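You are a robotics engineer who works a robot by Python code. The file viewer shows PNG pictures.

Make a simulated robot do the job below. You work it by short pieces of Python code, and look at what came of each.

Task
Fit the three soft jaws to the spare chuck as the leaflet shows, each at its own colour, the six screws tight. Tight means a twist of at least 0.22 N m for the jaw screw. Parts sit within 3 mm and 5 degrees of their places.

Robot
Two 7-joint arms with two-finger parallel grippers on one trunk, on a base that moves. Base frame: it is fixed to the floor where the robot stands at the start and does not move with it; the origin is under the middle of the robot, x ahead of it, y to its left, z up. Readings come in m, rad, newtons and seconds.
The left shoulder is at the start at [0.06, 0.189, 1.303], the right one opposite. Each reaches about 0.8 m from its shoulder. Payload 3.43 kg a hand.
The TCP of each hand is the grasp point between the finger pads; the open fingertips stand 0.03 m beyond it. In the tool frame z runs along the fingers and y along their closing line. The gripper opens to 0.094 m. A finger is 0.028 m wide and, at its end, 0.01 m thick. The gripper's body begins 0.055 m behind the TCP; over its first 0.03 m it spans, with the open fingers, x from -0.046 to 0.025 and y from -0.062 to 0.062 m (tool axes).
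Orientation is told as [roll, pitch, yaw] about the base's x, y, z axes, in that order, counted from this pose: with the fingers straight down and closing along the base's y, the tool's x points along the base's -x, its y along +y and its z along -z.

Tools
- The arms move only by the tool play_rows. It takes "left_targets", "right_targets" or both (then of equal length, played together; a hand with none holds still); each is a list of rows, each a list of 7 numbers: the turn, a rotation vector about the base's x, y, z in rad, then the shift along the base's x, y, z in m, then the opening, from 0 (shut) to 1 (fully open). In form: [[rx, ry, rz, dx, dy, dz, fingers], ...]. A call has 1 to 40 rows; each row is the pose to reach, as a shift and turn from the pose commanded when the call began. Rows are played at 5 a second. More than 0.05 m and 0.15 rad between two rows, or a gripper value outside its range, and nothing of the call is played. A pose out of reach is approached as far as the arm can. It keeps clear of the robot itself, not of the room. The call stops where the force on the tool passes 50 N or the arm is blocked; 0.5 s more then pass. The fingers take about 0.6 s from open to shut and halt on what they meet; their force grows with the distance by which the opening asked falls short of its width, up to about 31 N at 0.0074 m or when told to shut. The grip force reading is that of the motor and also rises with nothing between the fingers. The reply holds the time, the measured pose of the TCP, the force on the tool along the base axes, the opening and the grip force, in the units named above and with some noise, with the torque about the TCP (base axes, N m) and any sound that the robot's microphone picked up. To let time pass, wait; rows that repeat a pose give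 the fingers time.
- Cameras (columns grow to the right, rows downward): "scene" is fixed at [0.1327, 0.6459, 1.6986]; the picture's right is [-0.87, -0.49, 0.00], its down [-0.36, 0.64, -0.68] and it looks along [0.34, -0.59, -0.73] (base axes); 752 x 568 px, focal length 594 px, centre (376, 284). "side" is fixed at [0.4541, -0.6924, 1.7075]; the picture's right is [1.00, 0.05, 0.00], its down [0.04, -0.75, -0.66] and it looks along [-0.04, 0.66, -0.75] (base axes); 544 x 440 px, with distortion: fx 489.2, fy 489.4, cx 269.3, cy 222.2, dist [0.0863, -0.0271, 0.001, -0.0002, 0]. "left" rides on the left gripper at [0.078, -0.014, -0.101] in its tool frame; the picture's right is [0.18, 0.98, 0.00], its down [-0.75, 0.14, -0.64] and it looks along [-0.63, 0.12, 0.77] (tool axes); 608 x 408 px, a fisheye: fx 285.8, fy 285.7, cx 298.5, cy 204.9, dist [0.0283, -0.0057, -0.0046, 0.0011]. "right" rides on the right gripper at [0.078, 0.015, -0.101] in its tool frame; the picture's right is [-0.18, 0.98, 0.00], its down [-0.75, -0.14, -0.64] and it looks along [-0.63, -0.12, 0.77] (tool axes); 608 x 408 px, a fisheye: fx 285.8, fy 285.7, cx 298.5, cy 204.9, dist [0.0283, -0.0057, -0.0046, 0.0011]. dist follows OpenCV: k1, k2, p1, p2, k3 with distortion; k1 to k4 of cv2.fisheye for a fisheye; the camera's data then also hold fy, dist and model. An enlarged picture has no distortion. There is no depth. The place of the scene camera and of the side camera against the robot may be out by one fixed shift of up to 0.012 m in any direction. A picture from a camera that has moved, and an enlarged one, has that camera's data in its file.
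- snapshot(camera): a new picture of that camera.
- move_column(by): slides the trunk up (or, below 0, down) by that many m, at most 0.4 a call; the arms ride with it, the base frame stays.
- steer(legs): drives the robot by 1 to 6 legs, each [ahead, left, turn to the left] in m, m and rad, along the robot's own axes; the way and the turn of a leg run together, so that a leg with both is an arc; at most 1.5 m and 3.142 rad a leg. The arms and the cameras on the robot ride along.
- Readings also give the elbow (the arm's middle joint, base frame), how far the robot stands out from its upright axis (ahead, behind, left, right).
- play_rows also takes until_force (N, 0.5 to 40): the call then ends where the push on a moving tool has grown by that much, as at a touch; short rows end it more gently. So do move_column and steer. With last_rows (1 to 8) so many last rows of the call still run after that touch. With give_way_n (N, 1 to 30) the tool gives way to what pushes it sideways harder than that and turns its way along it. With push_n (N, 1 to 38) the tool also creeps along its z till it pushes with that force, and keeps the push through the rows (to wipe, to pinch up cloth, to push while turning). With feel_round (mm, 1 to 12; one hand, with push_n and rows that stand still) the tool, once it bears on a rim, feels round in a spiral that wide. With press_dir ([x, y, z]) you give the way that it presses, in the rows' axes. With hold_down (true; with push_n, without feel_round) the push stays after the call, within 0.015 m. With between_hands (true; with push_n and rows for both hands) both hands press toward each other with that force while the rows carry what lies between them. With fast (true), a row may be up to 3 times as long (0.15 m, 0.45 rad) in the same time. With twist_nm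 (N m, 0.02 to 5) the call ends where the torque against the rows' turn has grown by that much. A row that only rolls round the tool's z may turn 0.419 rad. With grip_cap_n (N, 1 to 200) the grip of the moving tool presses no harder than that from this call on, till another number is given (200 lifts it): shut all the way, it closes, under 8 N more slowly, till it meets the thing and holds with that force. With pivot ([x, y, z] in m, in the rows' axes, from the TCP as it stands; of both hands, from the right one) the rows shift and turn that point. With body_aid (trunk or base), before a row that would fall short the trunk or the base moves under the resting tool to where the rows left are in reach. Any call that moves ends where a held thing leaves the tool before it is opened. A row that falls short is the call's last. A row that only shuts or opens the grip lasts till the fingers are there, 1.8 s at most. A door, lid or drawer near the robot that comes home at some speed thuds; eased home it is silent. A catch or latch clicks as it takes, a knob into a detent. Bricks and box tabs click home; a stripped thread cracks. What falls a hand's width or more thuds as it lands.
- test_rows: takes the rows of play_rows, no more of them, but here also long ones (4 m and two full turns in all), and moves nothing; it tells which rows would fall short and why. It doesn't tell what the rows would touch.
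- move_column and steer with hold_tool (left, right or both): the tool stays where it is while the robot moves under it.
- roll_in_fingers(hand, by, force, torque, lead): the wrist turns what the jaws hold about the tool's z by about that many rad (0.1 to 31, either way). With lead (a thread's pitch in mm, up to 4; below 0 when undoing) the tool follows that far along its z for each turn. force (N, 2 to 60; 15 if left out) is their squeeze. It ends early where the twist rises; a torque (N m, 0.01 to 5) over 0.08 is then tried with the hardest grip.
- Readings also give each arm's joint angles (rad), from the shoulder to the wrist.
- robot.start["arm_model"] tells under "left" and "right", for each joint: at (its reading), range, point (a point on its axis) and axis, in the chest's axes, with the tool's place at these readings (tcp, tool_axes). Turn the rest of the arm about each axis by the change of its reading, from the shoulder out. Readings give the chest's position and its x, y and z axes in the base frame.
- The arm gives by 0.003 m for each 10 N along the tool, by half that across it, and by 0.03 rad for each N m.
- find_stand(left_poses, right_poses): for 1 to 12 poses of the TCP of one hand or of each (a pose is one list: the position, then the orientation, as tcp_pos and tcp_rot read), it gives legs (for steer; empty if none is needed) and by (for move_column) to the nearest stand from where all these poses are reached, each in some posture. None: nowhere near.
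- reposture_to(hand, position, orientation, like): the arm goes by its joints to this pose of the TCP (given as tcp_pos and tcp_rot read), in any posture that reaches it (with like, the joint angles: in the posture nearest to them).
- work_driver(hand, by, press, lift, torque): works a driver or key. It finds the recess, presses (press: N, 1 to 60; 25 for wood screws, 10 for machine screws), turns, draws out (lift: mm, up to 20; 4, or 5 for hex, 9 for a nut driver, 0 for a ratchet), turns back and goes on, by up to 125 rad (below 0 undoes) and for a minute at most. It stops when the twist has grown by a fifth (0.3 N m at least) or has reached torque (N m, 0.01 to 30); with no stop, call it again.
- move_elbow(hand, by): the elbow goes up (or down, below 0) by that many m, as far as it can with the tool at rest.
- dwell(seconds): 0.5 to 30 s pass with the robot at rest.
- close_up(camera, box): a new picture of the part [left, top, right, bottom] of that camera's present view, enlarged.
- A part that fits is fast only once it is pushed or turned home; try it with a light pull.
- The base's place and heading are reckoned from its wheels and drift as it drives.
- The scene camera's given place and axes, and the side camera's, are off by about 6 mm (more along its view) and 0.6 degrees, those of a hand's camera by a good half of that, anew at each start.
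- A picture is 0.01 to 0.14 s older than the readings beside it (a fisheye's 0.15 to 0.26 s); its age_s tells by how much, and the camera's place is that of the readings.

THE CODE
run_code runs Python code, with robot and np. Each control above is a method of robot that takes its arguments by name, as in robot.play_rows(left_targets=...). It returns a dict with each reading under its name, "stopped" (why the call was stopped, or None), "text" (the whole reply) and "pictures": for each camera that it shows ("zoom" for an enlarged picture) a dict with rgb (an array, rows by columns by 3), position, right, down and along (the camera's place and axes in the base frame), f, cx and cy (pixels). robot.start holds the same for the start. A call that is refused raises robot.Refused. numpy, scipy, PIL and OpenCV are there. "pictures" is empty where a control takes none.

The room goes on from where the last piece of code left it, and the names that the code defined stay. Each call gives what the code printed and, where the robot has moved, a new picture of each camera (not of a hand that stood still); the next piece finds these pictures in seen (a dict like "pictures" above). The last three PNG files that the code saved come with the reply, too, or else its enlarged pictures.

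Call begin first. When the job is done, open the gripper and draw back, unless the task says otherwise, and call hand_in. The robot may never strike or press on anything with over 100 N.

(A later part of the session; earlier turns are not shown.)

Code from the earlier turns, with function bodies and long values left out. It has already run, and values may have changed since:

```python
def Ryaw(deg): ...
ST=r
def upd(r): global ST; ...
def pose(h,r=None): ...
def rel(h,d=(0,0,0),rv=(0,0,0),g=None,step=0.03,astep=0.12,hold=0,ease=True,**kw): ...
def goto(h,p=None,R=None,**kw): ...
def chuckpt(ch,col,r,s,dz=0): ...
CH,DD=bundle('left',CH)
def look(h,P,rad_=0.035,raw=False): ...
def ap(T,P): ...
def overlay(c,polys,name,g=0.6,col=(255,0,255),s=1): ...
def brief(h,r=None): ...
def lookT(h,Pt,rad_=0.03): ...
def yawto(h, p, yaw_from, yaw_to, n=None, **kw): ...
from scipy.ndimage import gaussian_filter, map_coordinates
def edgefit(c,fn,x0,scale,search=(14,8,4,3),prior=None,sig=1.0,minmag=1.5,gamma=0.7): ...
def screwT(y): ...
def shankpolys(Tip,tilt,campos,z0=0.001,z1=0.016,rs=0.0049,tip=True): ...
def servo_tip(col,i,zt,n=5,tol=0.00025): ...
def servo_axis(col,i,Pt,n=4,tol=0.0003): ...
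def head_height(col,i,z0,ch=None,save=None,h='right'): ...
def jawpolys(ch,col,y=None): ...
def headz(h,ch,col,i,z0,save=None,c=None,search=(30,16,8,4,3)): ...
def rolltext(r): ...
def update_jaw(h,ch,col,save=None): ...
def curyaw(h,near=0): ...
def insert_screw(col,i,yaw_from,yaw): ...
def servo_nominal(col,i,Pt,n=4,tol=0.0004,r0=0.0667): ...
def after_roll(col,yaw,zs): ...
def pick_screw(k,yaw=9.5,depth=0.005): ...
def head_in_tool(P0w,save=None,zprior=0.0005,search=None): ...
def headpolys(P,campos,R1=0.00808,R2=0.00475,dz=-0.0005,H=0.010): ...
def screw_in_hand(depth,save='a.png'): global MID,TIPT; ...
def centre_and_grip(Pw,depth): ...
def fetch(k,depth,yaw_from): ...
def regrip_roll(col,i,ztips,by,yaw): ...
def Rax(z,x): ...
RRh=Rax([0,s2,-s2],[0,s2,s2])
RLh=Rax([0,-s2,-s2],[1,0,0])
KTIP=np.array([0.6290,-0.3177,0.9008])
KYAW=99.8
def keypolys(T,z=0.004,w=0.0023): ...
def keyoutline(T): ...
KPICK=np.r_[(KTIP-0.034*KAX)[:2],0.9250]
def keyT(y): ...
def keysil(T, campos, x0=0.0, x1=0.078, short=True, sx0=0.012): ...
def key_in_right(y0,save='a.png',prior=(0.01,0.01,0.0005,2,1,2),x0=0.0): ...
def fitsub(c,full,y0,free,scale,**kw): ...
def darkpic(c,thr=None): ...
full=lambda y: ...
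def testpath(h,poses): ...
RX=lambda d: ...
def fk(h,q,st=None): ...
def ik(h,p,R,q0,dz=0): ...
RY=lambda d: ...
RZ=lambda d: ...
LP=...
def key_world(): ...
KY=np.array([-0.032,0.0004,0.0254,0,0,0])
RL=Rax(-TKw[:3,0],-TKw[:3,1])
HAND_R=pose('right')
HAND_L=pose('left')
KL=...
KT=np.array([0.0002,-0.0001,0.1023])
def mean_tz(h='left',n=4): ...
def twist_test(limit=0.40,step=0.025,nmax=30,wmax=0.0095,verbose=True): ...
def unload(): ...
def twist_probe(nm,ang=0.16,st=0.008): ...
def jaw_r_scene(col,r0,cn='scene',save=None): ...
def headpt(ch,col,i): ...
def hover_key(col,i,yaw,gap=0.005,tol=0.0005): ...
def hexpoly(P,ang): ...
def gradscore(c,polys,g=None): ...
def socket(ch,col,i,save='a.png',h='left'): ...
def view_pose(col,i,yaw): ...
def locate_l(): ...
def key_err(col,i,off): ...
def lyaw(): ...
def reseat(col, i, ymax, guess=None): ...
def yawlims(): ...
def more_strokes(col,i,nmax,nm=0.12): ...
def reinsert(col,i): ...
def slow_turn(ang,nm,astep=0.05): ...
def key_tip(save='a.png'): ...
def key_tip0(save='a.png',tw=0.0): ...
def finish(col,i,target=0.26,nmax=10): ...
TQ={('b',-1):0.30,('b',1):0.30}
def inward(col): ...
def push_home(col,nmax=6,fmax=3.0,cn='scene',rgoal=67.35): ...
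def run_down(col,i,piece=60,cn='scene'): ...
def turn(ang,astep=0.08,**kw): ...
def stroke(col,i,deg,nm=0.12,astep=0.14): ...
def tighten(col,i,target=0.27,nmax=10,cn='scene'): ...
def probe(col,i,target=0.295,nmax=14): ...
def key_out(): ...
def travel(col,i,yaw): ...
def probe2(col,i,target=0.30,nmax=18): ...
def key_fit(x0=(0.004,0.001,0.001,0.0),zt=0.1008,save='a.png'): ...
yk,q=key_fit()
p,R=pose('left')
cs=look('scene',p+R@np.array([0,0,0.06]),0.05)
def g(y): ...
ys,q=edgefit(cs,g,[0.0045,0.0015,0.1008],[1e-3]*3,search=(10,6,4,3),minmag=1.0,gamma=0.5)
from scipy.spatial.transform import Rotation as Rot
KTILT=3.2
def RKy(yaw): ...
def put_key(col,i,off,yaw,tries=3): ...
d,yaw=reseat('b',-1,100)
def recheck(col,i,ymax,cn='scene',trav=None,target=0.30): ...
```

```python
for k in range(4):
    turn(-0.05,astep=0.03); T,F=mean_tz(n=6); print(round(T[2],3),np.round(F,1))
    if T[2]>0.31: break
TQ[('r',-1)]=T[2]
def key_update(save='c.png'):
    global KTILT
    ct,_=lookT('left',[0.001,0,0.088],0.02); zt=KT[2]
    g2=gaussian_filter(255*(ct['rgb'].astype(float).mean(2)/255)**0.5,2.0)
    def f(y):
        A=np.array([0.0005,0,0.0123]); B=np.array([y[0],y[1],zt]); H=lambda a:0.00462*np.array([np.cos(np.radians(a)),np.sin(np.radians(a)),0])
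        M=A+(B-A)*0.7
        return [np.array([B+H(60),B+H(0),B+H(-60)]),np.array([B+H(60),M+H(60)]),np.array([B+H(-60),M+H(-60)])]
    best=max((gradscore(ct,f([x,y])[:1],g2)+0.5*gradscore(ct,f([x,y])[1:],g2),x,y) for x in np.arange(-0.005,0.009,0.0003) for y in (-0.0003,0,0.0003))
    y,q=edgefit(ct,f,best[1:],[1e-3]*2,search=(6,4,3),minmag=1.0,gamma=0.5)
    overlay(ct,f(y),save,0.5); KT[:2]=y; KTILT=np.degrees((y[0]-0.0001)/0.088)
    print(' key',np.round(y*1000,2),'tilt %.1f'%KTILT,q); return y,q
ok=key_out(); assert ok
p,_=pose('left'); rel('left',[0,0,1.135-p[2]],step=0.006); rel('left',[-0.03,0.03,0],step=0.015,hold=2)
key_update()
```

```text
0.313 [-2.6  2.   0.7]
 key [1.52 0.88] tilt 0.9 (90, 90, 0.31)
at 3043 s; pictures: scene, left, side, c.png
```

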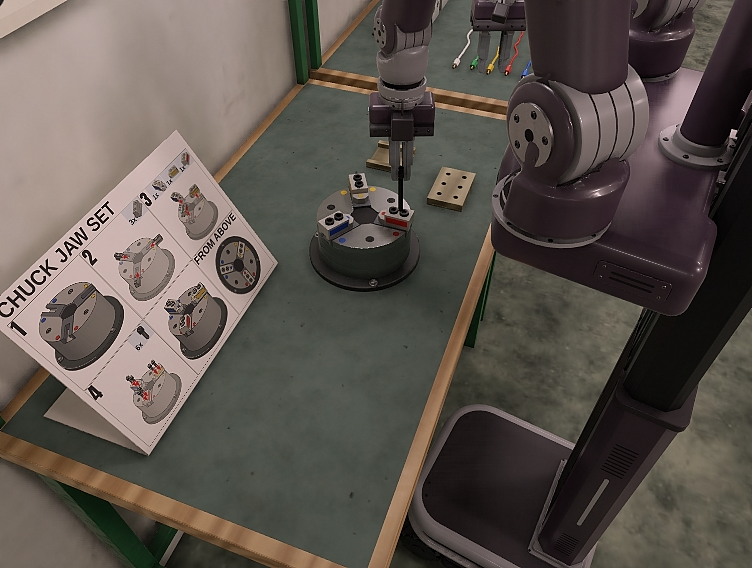

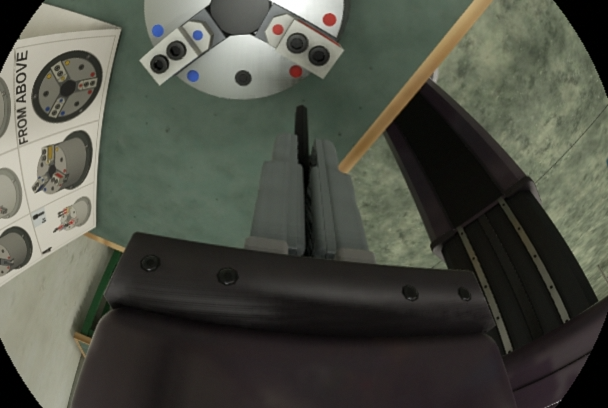

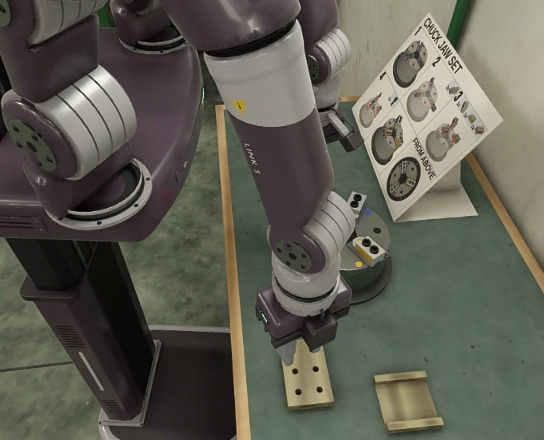

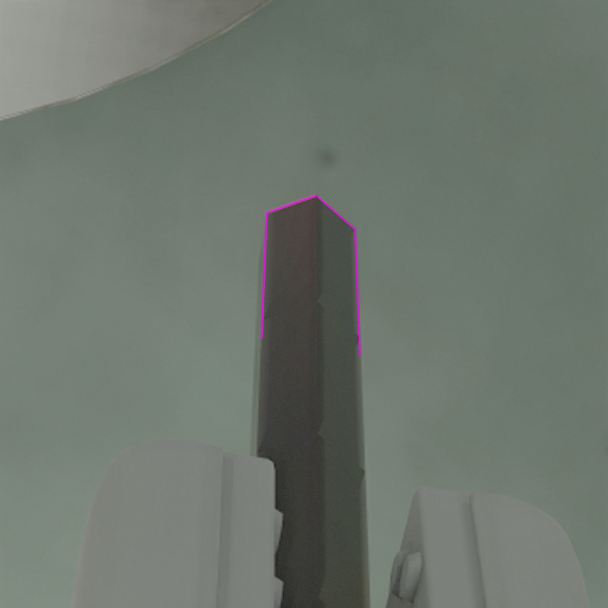

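```python
def measure_key_away(col):
    p,_=pose('left'); rel('left',[0,0,1.135-p[2]],step=0.006)
    P=chuckpt(CH,col,0.115,0,0); _,R=pose('left'); P=P-0.02*R[:,0]*0
    yawto('left',np.r_[P[:2],1.135],lyaw(),lyaw(),hold=2); return key_update()
lo,hi=yawlims(); d,yaw=reseat('r',1,hi-3)
if d is not None:
    probe2('r',1); print(jaw_r_scene('r',0.0675,save='a.png'))
    ok=key_out(); assert ok
    travel('y',1,-50); measure_key_away('y')
    d,yaw=reseat('y',-1,-15)
    if d is not None: probe2('y',-1); print(jaw_r_scene('y',0.0675,'side',save='a.png'))
```

```text
socket r 1 off [-0.03  0.31] hex 2.0 score 33.1
  down [ 0.31 -0.44  0.14] [-0.26, 0.29, -0.47] True
  down [-0.1   0.24 -5.27] [-1.86, 0.71, -0.36] False
r 1 [(3, 0.06), (6, 0.28), (8, 0.29), (11, 0.3), (13, 0.34), ('rest', 0.31)] F [-1.5  2.2  0.3] w 0.0078
(array([67.2 , -0.84]), (187, 218, 0.77))
 key [0.97 1.13] tilt 0.6 (90, 90, 0.34)
  socket y -1 off [ 0.22 -0.17] hex 28.8 score 30.5
  down [-0.02 -0.26  0.43] [-0.3, -0.26, 0.02] True
["left joints allow a turn about the tool's z of: [2.967, -2.967]", 'the left tool went since the first touch: [0.0015, 0.0, -0.0004]']
  felt [ 1.31 -0.28 -6.14] [-1.16, 1.6, 3.19]
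y -1 [(3, 0.05), (6, 0.22), (9, 0.26), (11, 0.33), ('rest', 0.39)] F [ 2.   1.6 -1.1] w 0.0075
(array([67.04, -1.18]), (194, 218, 0.49))
at 3153 s; pictures: scene, left, side, c.png, b.png, a.png
```

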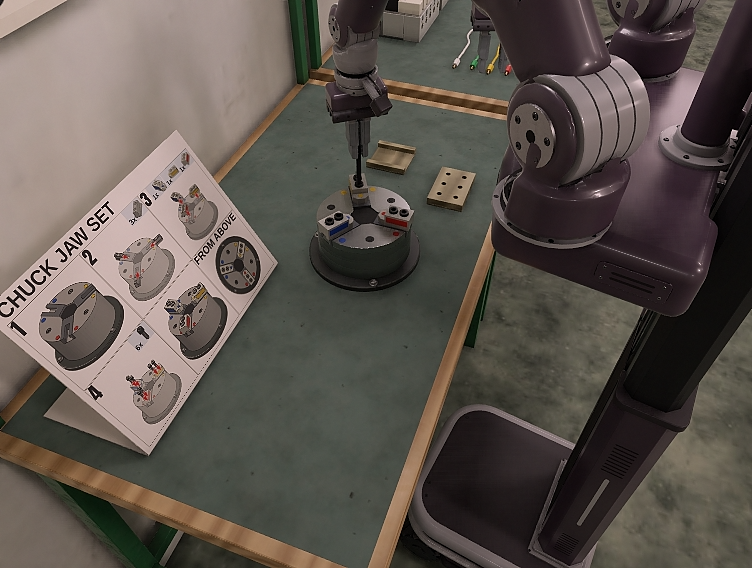

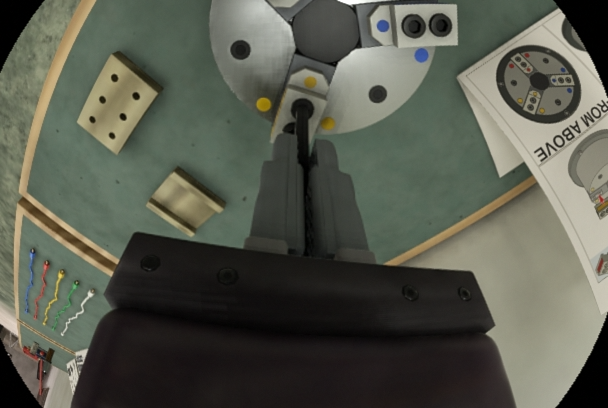

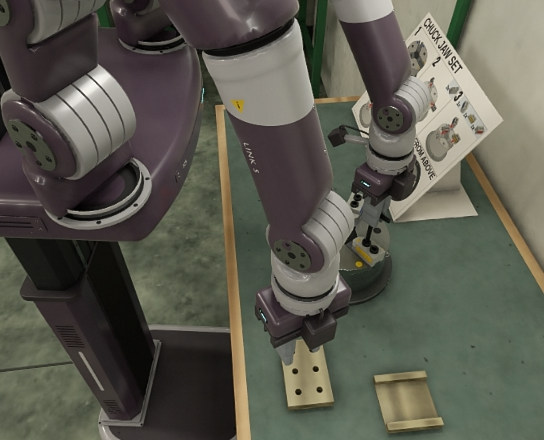

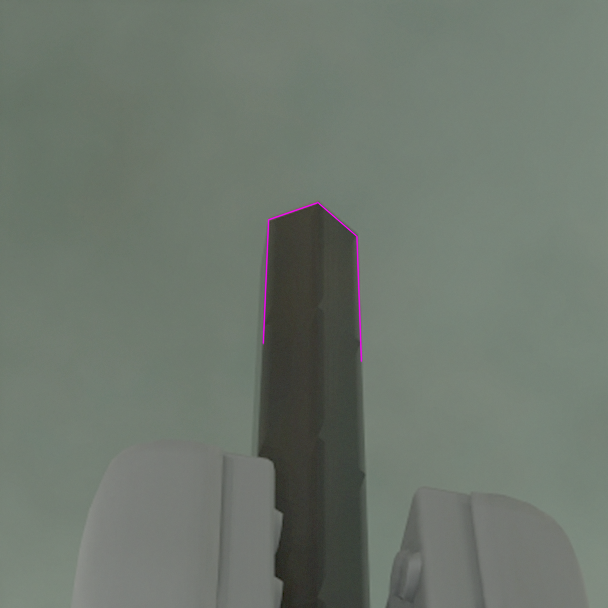

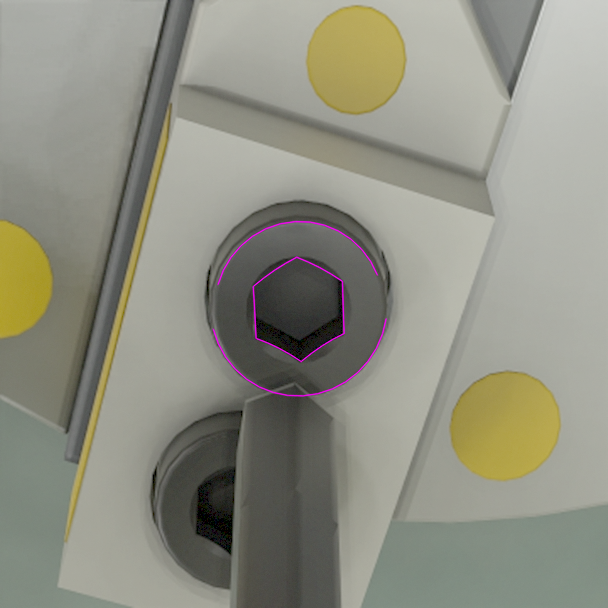

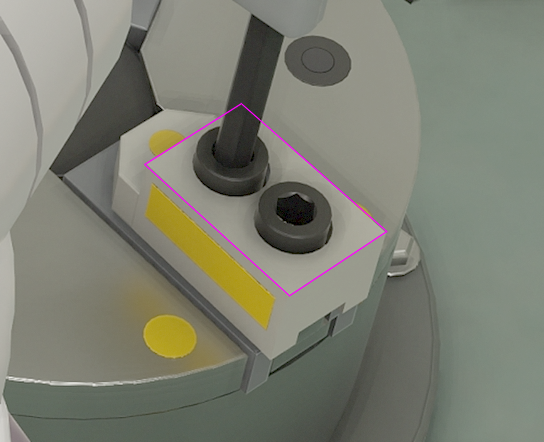

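```python
ok=key_out(); assert ok
measure_key_away('y')
d,yaw=reseat('y',1,-15)
if d is not None: probe2('y',1); print(jaw_r_scene('y',0.0675,'side',save='a.png'))
print({k:round(float(v),2) for k,v in TQ.items()})
```

```text
left t=3164.2 p=[ 0.5998 -0.1182  1.0966] rpy=[  0.1  -0.2 -40. ] F=[0.5, -0.4, -2.0] T=[-0.04, -0.1, 0.0] w=0.0076 g=31.1 | stopped in row 4 (left hand): the force on the tool changed by as much as was asked; the commanded pose now lies on the row's line, as far along as the tool got
 key [3.3  0.54] tilt 2.1 (90, 90, 0.5)
  socket y 1 off [-0.28 -0.22] hex 25.0 score 34.5
  down [ 0.46 -0.45 -0.38] [-0.19, -0.01, 0.08] True
  down [-0.13 -0.39 -0.6 ] [0.66, -0.13, 0.05] True
["left joints allow a turn about the tool's z of: [2.793, -2.967]", 'the left tool went since the first touch: [0.0024, -0.0008, -0.0063]', 'stopped in row 3 (left hand): it sank and bears again, or is held from two sides; the commanded pose is now the measured one']
  felt [ 3.39 -1.59 -6.77] [-0.94, 0.57, -0.3]
y 1 [(3, 0.0), (6, 0.1), (10, 0.28), (12, 0.32), ('rest', 0.3)] F [-2.4 -1.9  5. ] w 0.0078
(array([67.14, -1.04]), (202, 218, 0.56))
{('b', -1): 0.3, ('b', 1): 0.33, ('r', -1): 0.31, ('r', 1): 0.33, ('y', -1): 0.36, ('y', 1): 0.31}
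at 3209 s; pictures: scene, left, side, c.png, b.png, a.png
```

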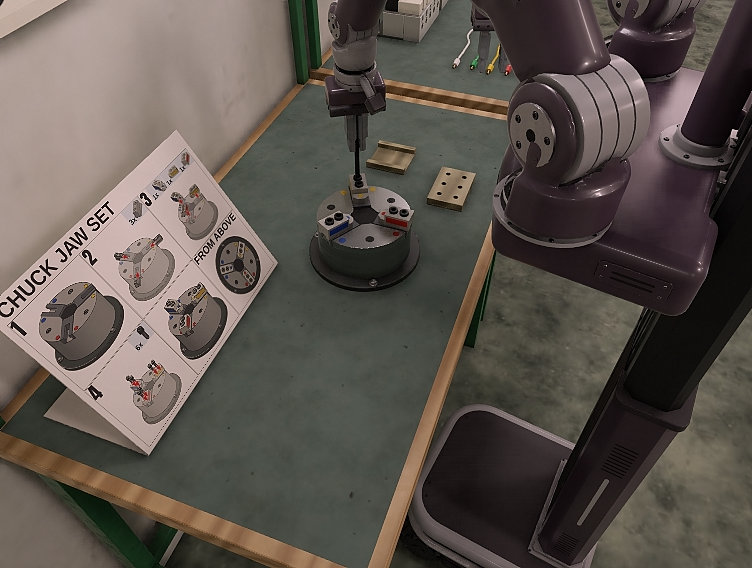

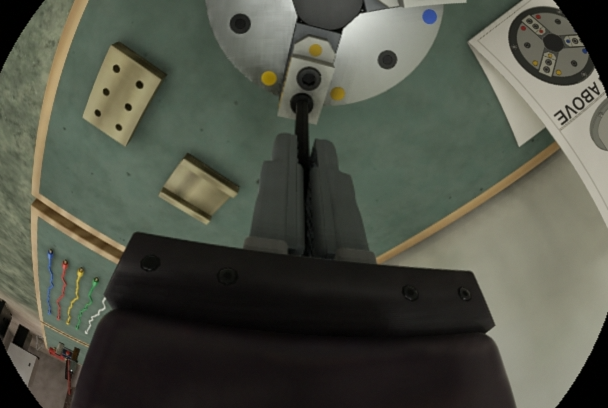

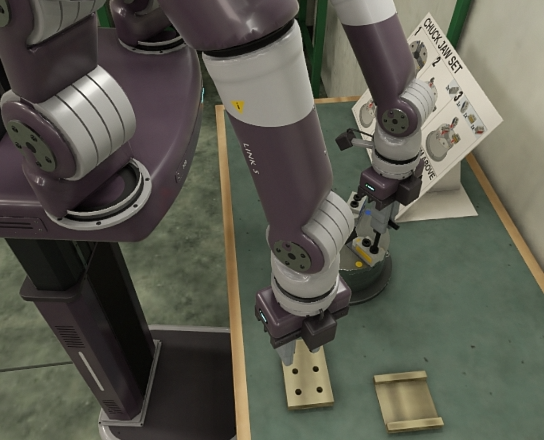

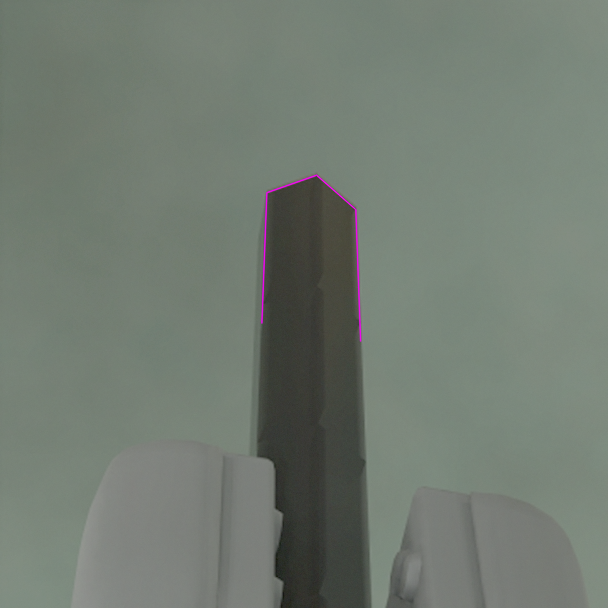

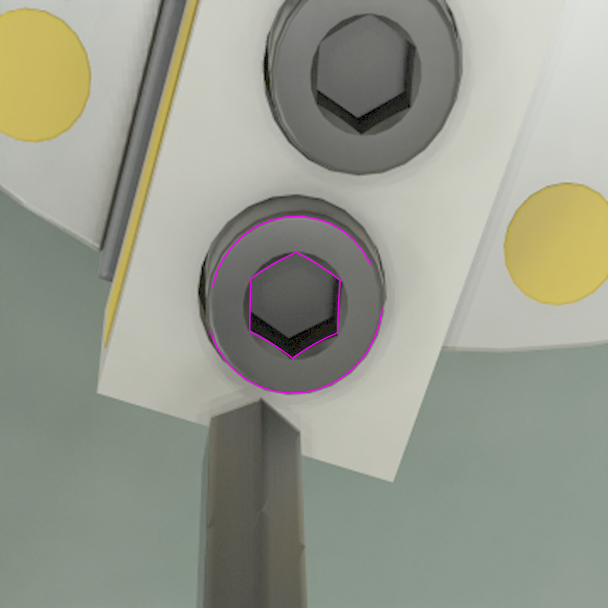

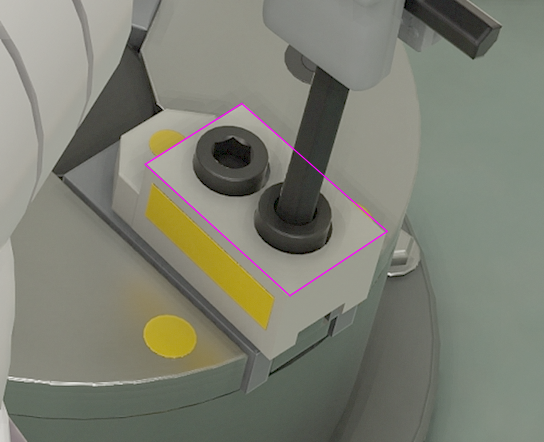

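```python
ok=key_out(); assert ok
measure_key_away('y')
for k in range(3):
    print(ST.get('time'), jaw_r_scene('b',0.067)[0], jaw_r_scene('r',0.067)[0], jaw_r_scene('y',0.067,'side')[0])
    if k<2: upd(robot.dwell(seconds=30))
print(HAND_R, HAND_L, RRh, RLh, RL, KY, KPICK, KTIP, KYAW, LP, sep='\n')
brief('left'); brief('right')
```

```text
key [5.97 0.12] tilt 3.8 (90, 90, 0.74)
3225.8 [67.49 -0.51] [67.28 -0.89] [67.08 -1.14]
3257.4 [67.5  -0.51] [67.29 -0.87] [67.13 -1.17]
3288.4 [67.49 -0.51] [67.28 -0.88] [67.16 -1.17]
(array([ 0.5514, -0.1192,  1.1276]), array([[ 0.003 ,  1.    ,  0.003 ],
       [ 0.7109, -0.0042,  0.7033],
       [ 0.7033,  0.    , -0.7109]]))
(array([ 0.5516, -0.0515,  1.1592]), array([[ 1.    , -0.0025, -0.0011],
       [-0.0026, -0.7046, -0.7096],
       [ 0.001 ,  0.7096, -0.7046]]))
[[ 0.      1.      0.    ]
 [ 0.7071 -0.      0.7071]
 [ 0.7071  0.     -0.7071]]
[[ 1.      0.      0.    ]
 [ 0.     -0.7071 -0.7071]
 [ 0.      0.7071 -0.7071]]
[[ 1.     -0.003  -0.003 ]
 [-0.0042 -0.7033 -0.7109]
 [ 0.      0.7109 -0.7033]]
[-0.032   0.0004  0.0254  0.      0.      0.    ]
[ 0.6348 -0.3512  0.925 ]
[ 0.629  -0.3177  0.9008]
99.8
[([0.5, 0.25, 1.14], array([[-0., -1.,  0.],
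       [-1.,  0.,  0.],
       [ 0.,  0., -1.]])), ([0.53, 0.14, 1.15], array([[ 0.6428, -0.766 ,  0.    ],
       [-0.7198, -0.604 , -0.342 ],
       [ 0.262 ,  0.2198, -0.9397]])), ([0.55, 0.05, 1.18], array([[ 0.9659, -0.2588,  0.    ],
       [-0.1983, -0.7399, -0.6428],
       [ 0.1664,  0.6209, -0.766 ]])), (array([ 0.55  , -0.0194,  1.1906]), array([[ 1.    ,  0.    ,  0.    ],
       [ 0.    , -0.7071, -0.7071],
       [ 0.    ,  0.7071, -0.7071]])), (array([ 0.55  , -0.0618,  1.1482]), array([[ 1.    ,  0.    ,  0.    ],
       [ 0.    , -0.7071, -0.7071],
       [ 0.    ,  0.7071, -0.7071]]))]
left t=3288.4 p=[ 0.6347 -0.161   1.1338] rpy=[ -0.4  -0.3 -43.8] F=[0.04, -0.02, -0.2] T=[-0.04, -0.01, 0.05] w=0.0075 g=31.0
right t=3288.4 p=[ 0.471  -0.4045  1.16  ] rpy=[ -0.1   0.3 -59.5] F=[-0.02, -0.02, 0.0] T=[0.04, 0.0, -0.02] w=0.0280 g=0.1
at 3289 s; pictures: scene, left, side, c.png
```

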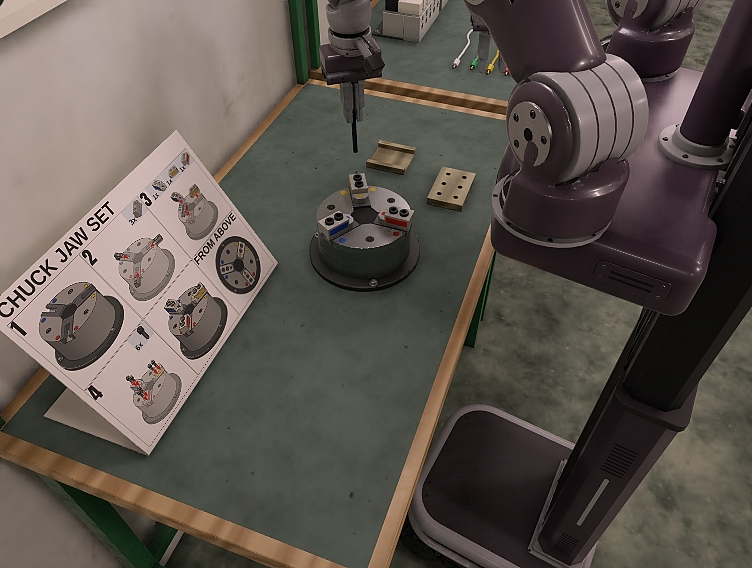

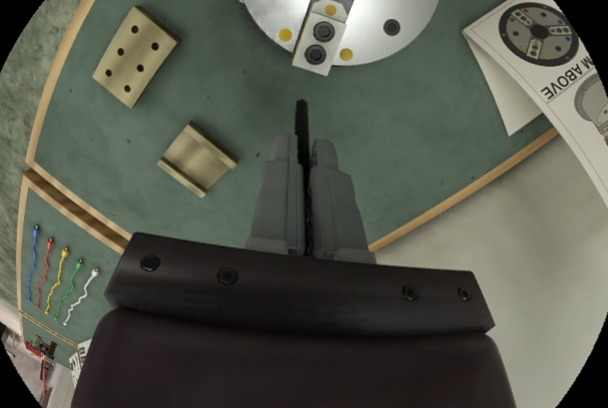

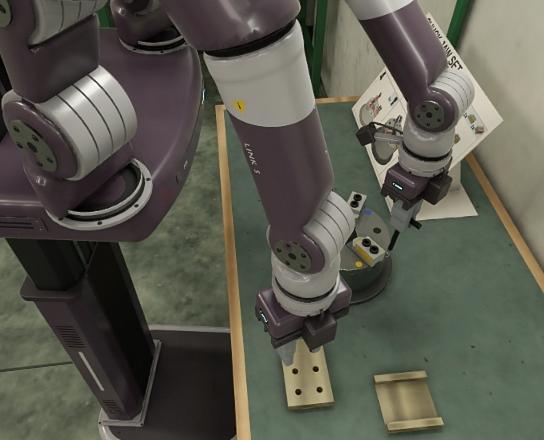

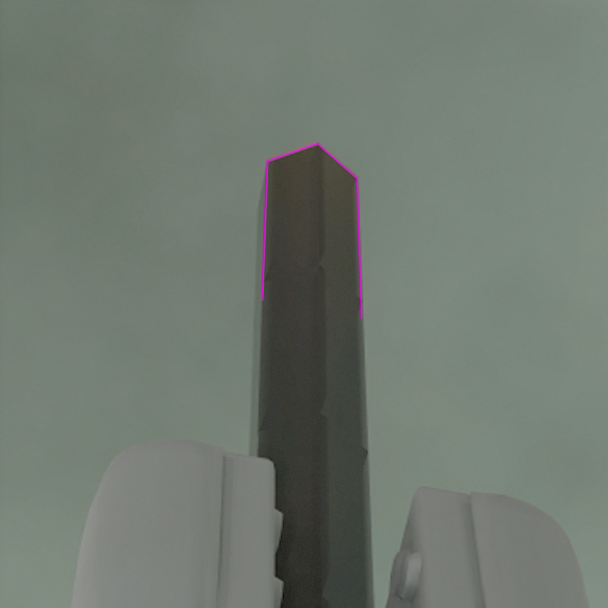

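```python
KT[2]=0.0998
RT=Rot.from_euler('y',-KTILT,degrees=True).as_matrix()
TIPW=np.array([0.5518,-0.1241,1.0900]); RLk=RLh@RT; PLk=TIPW-RLk@KT; print(PLk)
rel('left',[0,0,0.03],step=0.015)
yawto('left',[0.55,0.02,1.17],lyaw(),69.6); brief('left')
yawto('left',[0.55,0.03,1.175],lyaw(),120); brief('left')
goto('left',[0.555,0.01,1.18],RX(-20)@Ryaw(140),step=0.03,astep=0.12); brief('left')
print(np.round(np.degrees(ST['left_joint angles'])))
```

```text
[ 0.5525 -0.0533  1.1606]
left t=3296.7 p=[0.5488 0.0203 1.1719] rpy=[ 0.1  0.1 69.6] F=[0.4, -0.2, -0.4] T=[0.0, 0.03, -0.02] w=0.0075 g=31.0
left t=3298.9 p=[0.5498 0.0317 1.1752] rpy=[  0.1  -0.1 120.1] F=[0.0, -0.5, -0.4] T=[0.01, 0.02, -0.01] w=0.0075 g=30.9
left t=3300.8 p=[0.5554 0.0073 1.1784] rpy=[ 15.4  12.8 141.5] F=[-0.8, 0.0, 0.6] T=[-0.01, 0.0, 0.0] w=0.0075 g=30.5
[ -5.  14.  40.  98.  39.  32. 110.]
at 3301 s; pictures: scene, left, side
```

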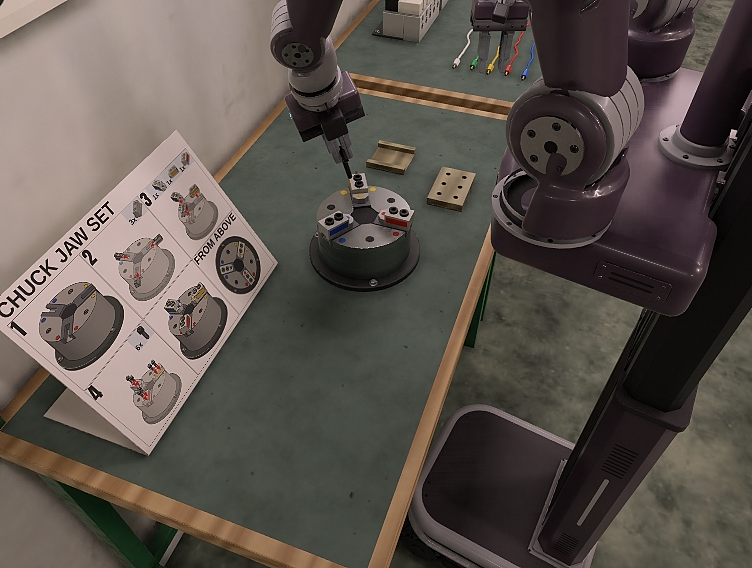

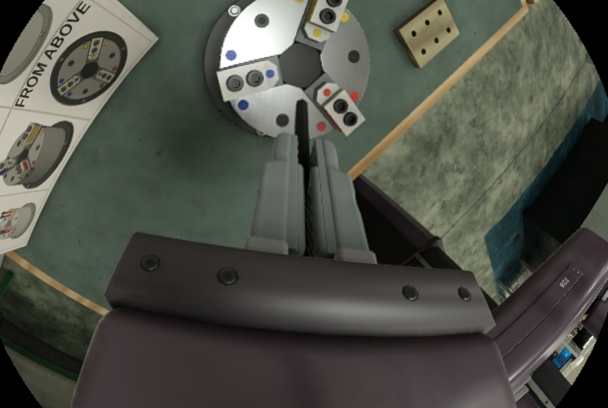

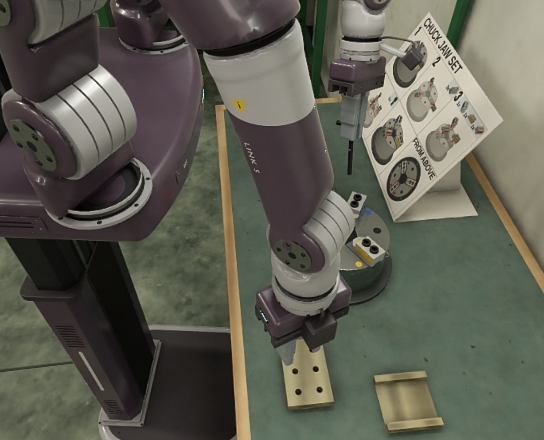

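```python
testpath('left',[(np.array([0.553,-0.02,1.175]),RX(-35)@Ryaw(165)),(PLk,RLk)])
goto('left',[0.553,-0.02,1.175],RX(-35)@Ryaw(165),step=0.03,astep=0.12)
goto('left',PLk,RLk,step=0.02,astep=0.1,hold=2); brief('left')
p,R=pose('left'); print(p+R@KT, np.degrees(Rot.from_matrix(R@RLk.T).as_rotvec()))
PRk=TIPW-RRh@np.array([-0.032,0,0.0254]); print(PRk)
testpath('right',[(np.array([0.54,-0.28,1.17]),Ryaw(-90)),(PRk-0.08*RRh[:,2],RRh),(PRk,RRh)])
```

```text
every row is in reach
left t=3307.5 p=[ 0.5523 -0.0522  1.1594] rpy=[ 45.   -2.3 176.9] F=[0.27, -0.11, -0.26] T=[0.04, 0.03, -0.01] w=0.0075 g=31.0
[ 0.5516 -0.123   1.0888] [ 0.0115 -0.3515 -0.3693]
[ 0.5518 -0.1194  1.1306]
every row is in reach
at 3308 s; pictures: scene, left, side
```

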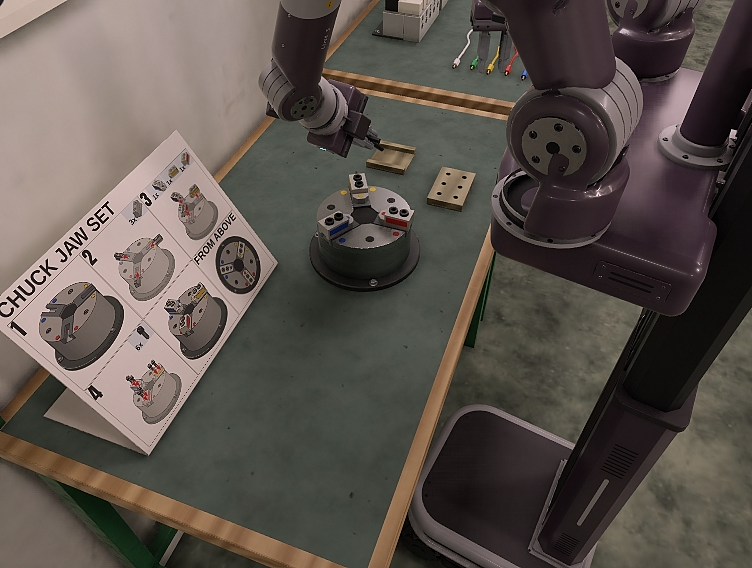

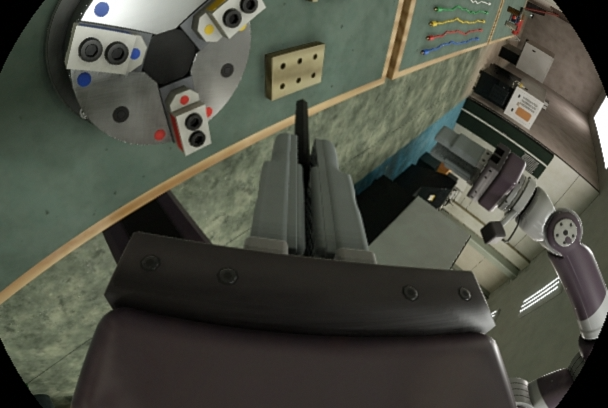

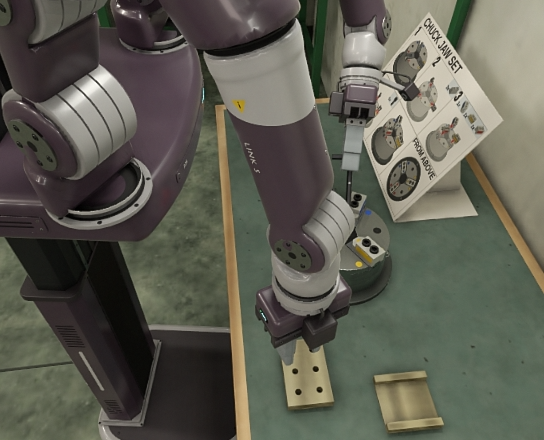

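```python
goto('right',[0.54,-0.30,1.17],Ryaw(-90),g=0.4,step=0.03,astep=0.12); brief('right')
goto('right',[0.55,-0.24,1.19],RX(35)@Ryaw(-90),step=0.03,astep=0.12); brief('right')
print(np.round(RX(45)@Ryaw(-90),3))
goto('right',PRk-0.06*RRh[:,2],RRh,step=0.02,astep=0.1,hold=2); brief('right')
def key_from_left():
    p,R=pose('left'); T=np.eye(4); T[:3,:3]=R@Rot.from_euler('y',KTILT,degrees=True).as_matrix()@KL[:3,:3]; T[:3,3]=p+R@KT; return T
def Tof(h):
    p,R=pose(h); T=np.eye(4); T[:3,:3]=R; T[:3,3]=p; return T
Tk=np.linalg.inv(Tof('right'))@key_from_left(); print(np.round(Tk,4))
ct,cw=lookT('right',Tk[:3,3]+[0.04,0,0],0.06); overlay(ct,keyoutline(Tk),'a.png',0.6)
```

```text
right t=3312.3 p=[ 0.5397 -0.2982  1.1691] rpy=[ -0.1  -0.1 -90. ] F=[0.2, -0.2, -0.2] T=[0.01, -0.03, -0.01] w=0.0378 g=0.1
right t=3314.4 p=[ 0.5515 -0.241   1.1917] rpy=[  0.2  35.1 -89.9] F=[0.5, 0.1, 0.3] T=[-0.03, 0.03, 0.0] w=0.0378 g=0.1
[[-0.     1.     0.   ]
 [ 0.707  0.     0.707]
 [ 0.707  0.    -0.707]]
right t=3316.4 p=[ 0.5509 -0.1599  1.1735] rpy=[ -0.5  44.7 -90.3] F=[0.0, 0.37, 0.11] T=[-0.02, 0.0, 0.0] w=0.0378 g=0.1
[[ 1.     -0.0027 -0.0057 -0.0333]
 [-0.0028 -0.9999 -0.0126  0.0011]
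 [-0.0056  0.0126 -0.9999  0.0864]
 [ 0.      0.      0.      1.    ]]
at 3317 s; pictures: scene, right, side, a.png
```

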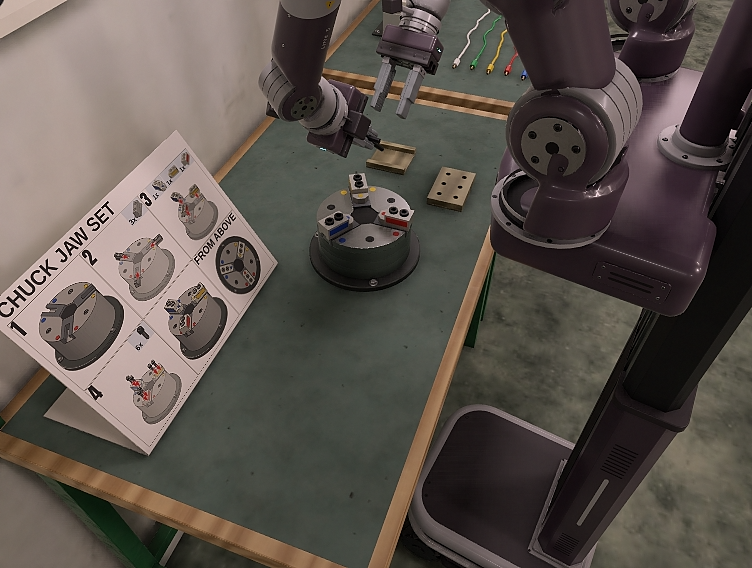

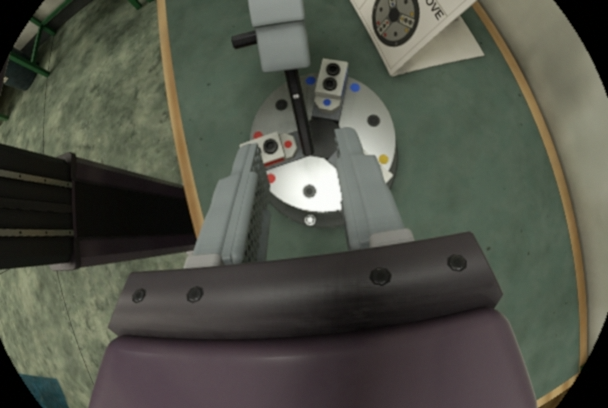

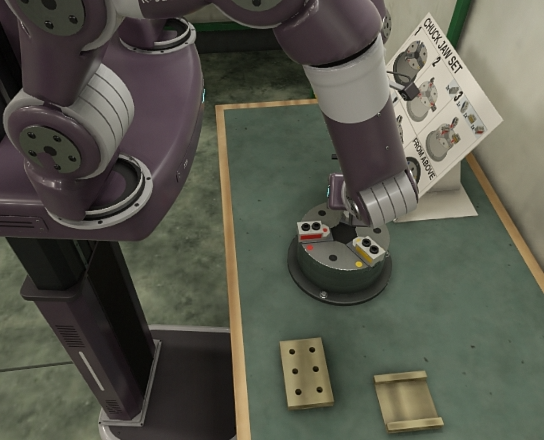

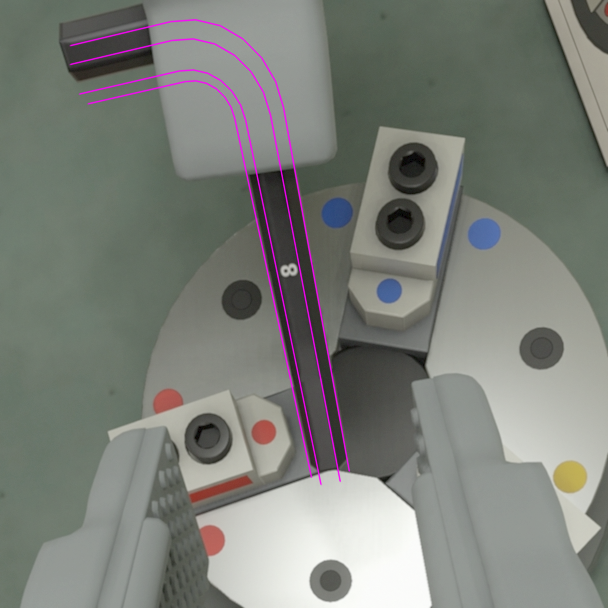

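```python
p,R=pose('right'); rel('right',R@np.array([0.0,0.001,0.035]),step=0.008,hold=2,until_force=4); brief('right')
Tk=np.linalg.inv(Tof('right'))@key_from_left(); print(np.round(Tk[:3,3],4))
p,R=pose('right'); rel('right',R@np.array([0.0,0.0,Tk[2,3]-0.0254]),step=0.005,hold=2,until_force=4); brief('right')
Tk=np.linalg.inv(Tof('right'))@key_from_left(); print(np.round(Tk[:3,3],4))
ct,cw=lookT('right',Tk[:3,3]+[0.045,0,0],0.05); overlay(ct,keyoutline(Tk),'a.png',0.6)
Tr=np.linalg.inv(Tof('left'))@Tof('right')
cl,_=lookT('left',[0.01,0.0,0.07],0.045)
fing=[ap(Tr,np.array([[-0.014,y,0.0],[-0.014,y,0.03],[0.014,y,0.03],[0.014,y,0.0]])) for y in (0.019,0.029)]
overlay(cl,fing+keyoutline(np.linalg.inv(Tof('left'))@key_from_left()),'b.png',0.6)
```

```text
right t=3321.7 p=[ 0.5503 -0.1371  1.1481] rpy=[ -0.5  44.7 -90.4] F=[0.08, 0.1, -0.35] T=[0.03, 0.01, -0.05] w=0.0378 g=0.1
[-0.0315  0.0016  0.0524]
right t=3324.0 p=[ 0.5516 -0.1177  1.1289] rpy=[ -0.5  44.7 -90.4] F=[-0.02, 0.02, 0.1] T=[0.02, -0.01, 0.01] w=0.0378 g=0.0
[-0.0317  0.0002  0.0251]
at 3325 s; pictures: scene, right, side, a.png, b.png
```

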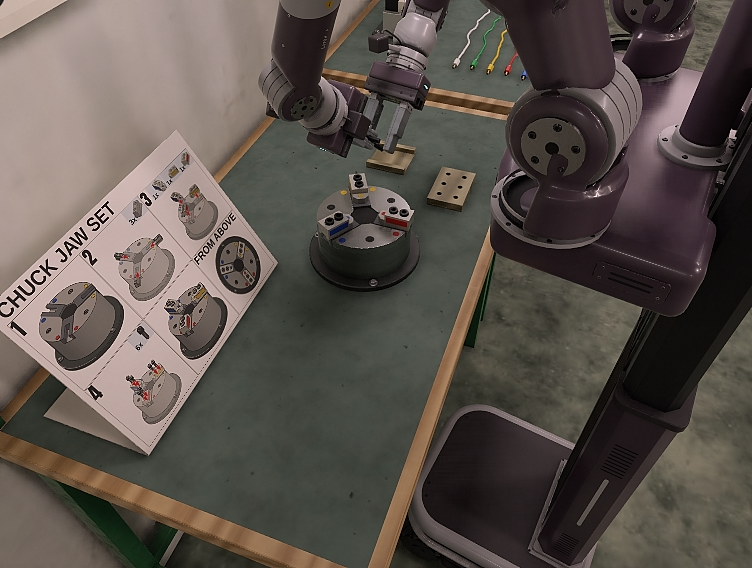

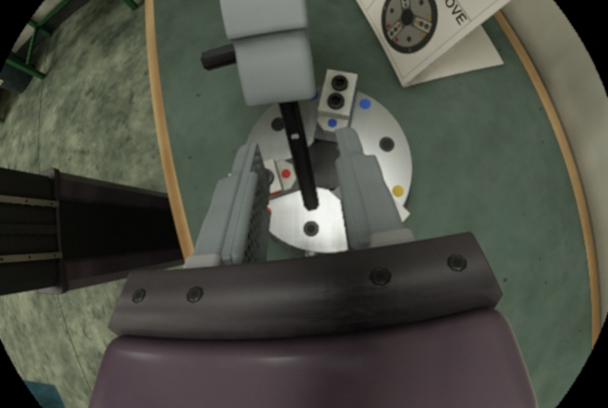

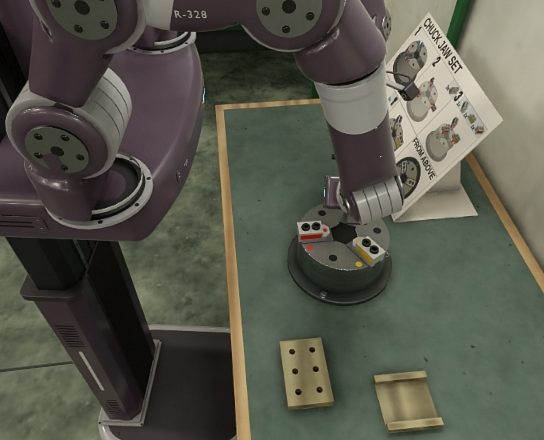

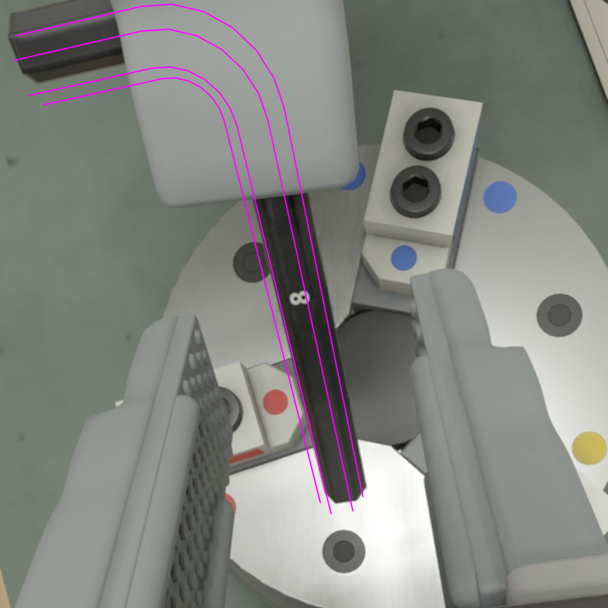

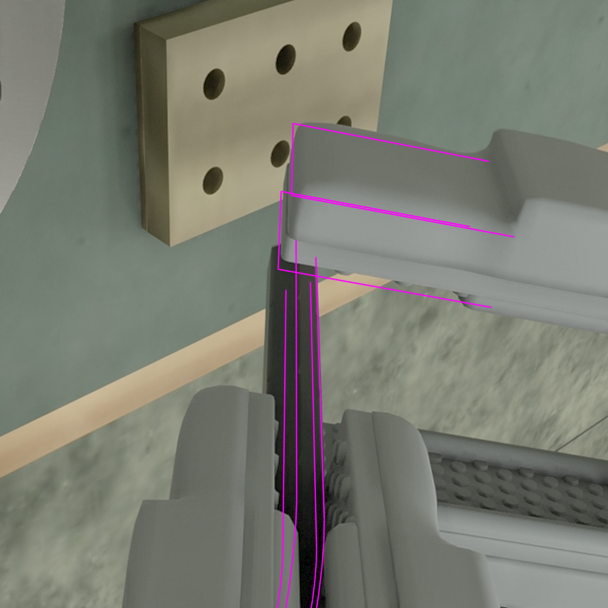

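```python
p,R=pose('right'); rel('right',R@np.array([0.002,0.001,0.001]),step=0.002,hold=1)
rel('right',g=0.16,hold=3); brief('right')
r=rel('right',g=0.0,hold=5); brief('right'); brief('left')
Tk=np.linalg.inv(Tof('right'))@key_from_left(); print(np.round(Tk[:3,3],4))
ct,cw=lookT('right',Tk[:3,3]+[0.045,0,0],0.05); overlay(ct,keyoutline(Tk),'a.png',0.6)
cl,_=lookT('left',[0.0,0.0,0.06],0.035); overlay(cl,[],'b.png',0.6)
```

```text
right t=3329.5 p=[ 0.5539 -0.1155  1.129 ] rpy=[ -0.6  44.7 -90.5] F=[0.08, 0.12, -0.16] T=[-0.03, -0.06, -0.03] w=0.0150 g=0.1
right t=3331.2 p=[ 0.5538 -0.1156  1.1292] rpy=[  0.   44.9 -90. ] F=[-1.44, 0.78, 0.12] T=[-0.02, -0.14, 0.12] w=0.0075 g=31.2
left t=3331.2 p=[ 0.5526 -0.0521  1.1595] rpy=[ 45.   -2.5 176.9] F=[1.34, -1.07, -0.46] T=[0.04, 0.09, 0.03] w=0.0075 g=31.3
[-0.0336 -0.0021  0.0235]
at 3332 s; pictures: scene, right, side, a.png, b.png
```

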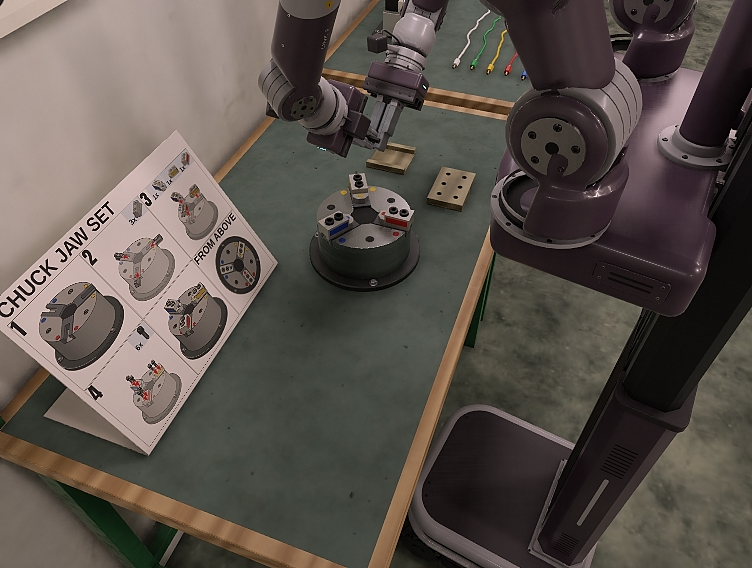

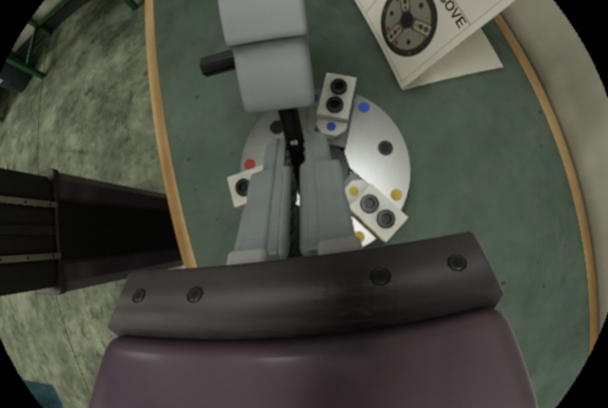

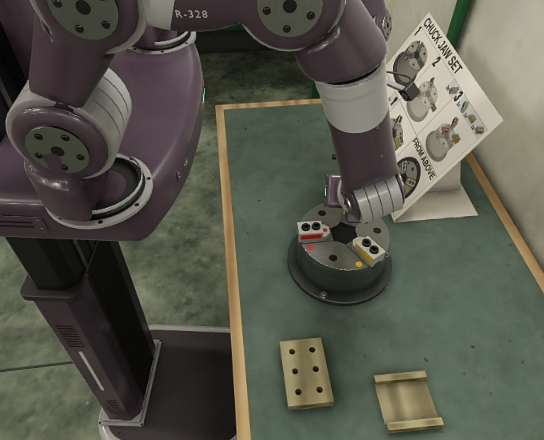

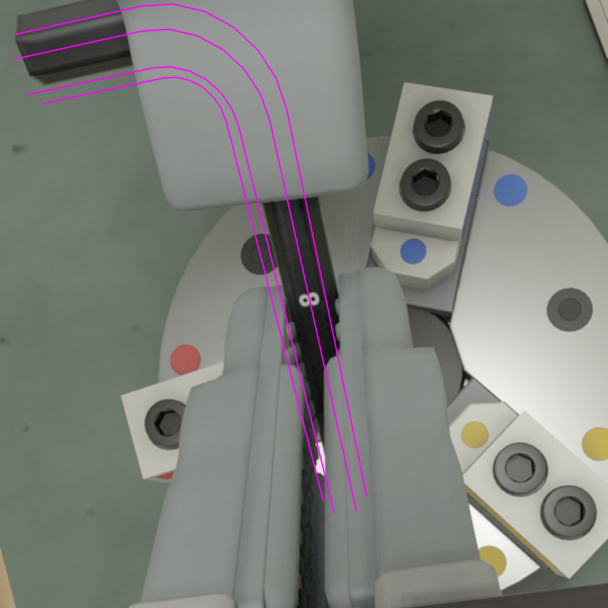

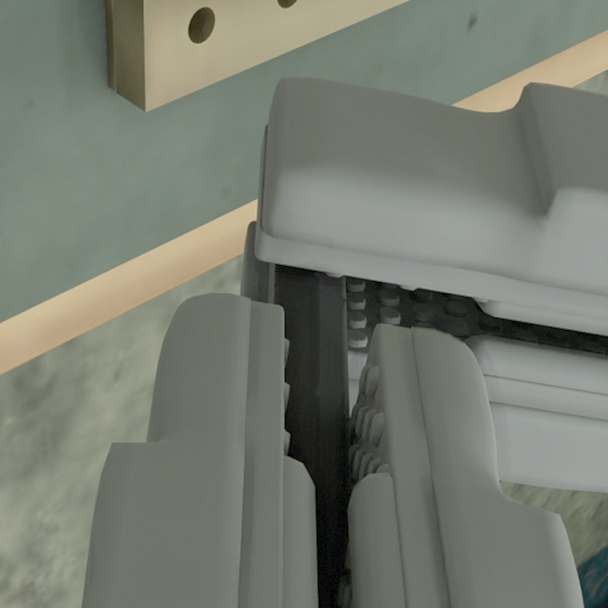

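```python
rel('right',[-0.0007,0.0003,0],step=0.001,hold=1); brief('right')
r=rel('left',g=0.13,hold=4); brief('left'); brief('right')
r=rel('left',g=0.4,hold=4); brief('left'); brief('right')
ct,cw=lookT('right',[0.02,0,0.024],0.05); overlay(ct,keyoutline(keyT([-0.0306,0.0,0.0235,0,0,0])),'a.png',0.6)
```

```text
right t=3335.5 p=[ 0.553  -0.1159  1.1293] rpy=[ -0.1  44.8 -89.9] F=[-0.5, 0.9, -0.2] T=[-0.01, -0.04, 0.15] w=0.0075 g=30.9
left t=3337.5 p=[ 0.5536 -0.0532  1.1595] rpy=[ 44.9  -2.8 177. ] F=[-0.07, -0.27, 0.02] T=[0.03, -0.06, 0.0] w=0.0123 g=0.0
right t=3337.5 p=[ 0.553  -0.1161  1.1293] rpy=[ -0.2  44.9 -90.1] F=[-0.12, 0.33, 0.03] T=[0.01, -0.02, 0.0] w=0.0075 g=31.4
left t=3339.1 p=[ 0.5537 -0.0534  1.159 ] rpy=[ 45.1  -2.6 177. ] F=[-0.1, 0.07, -0.01] T=[0.01, 0.01, 0.04] w=0.0374 g=0.0
right t=3339.1 p=[ 0.553  -0.1162  1.1293] rpy=[ -0.2  44.9 -90.1] F=[0.05, 0.0, 0.05] T=[-0.07, 0.01, 0.02] w=0.0075 g=31.1
at 3339 s; pictures: scene, left, side, a.png
```

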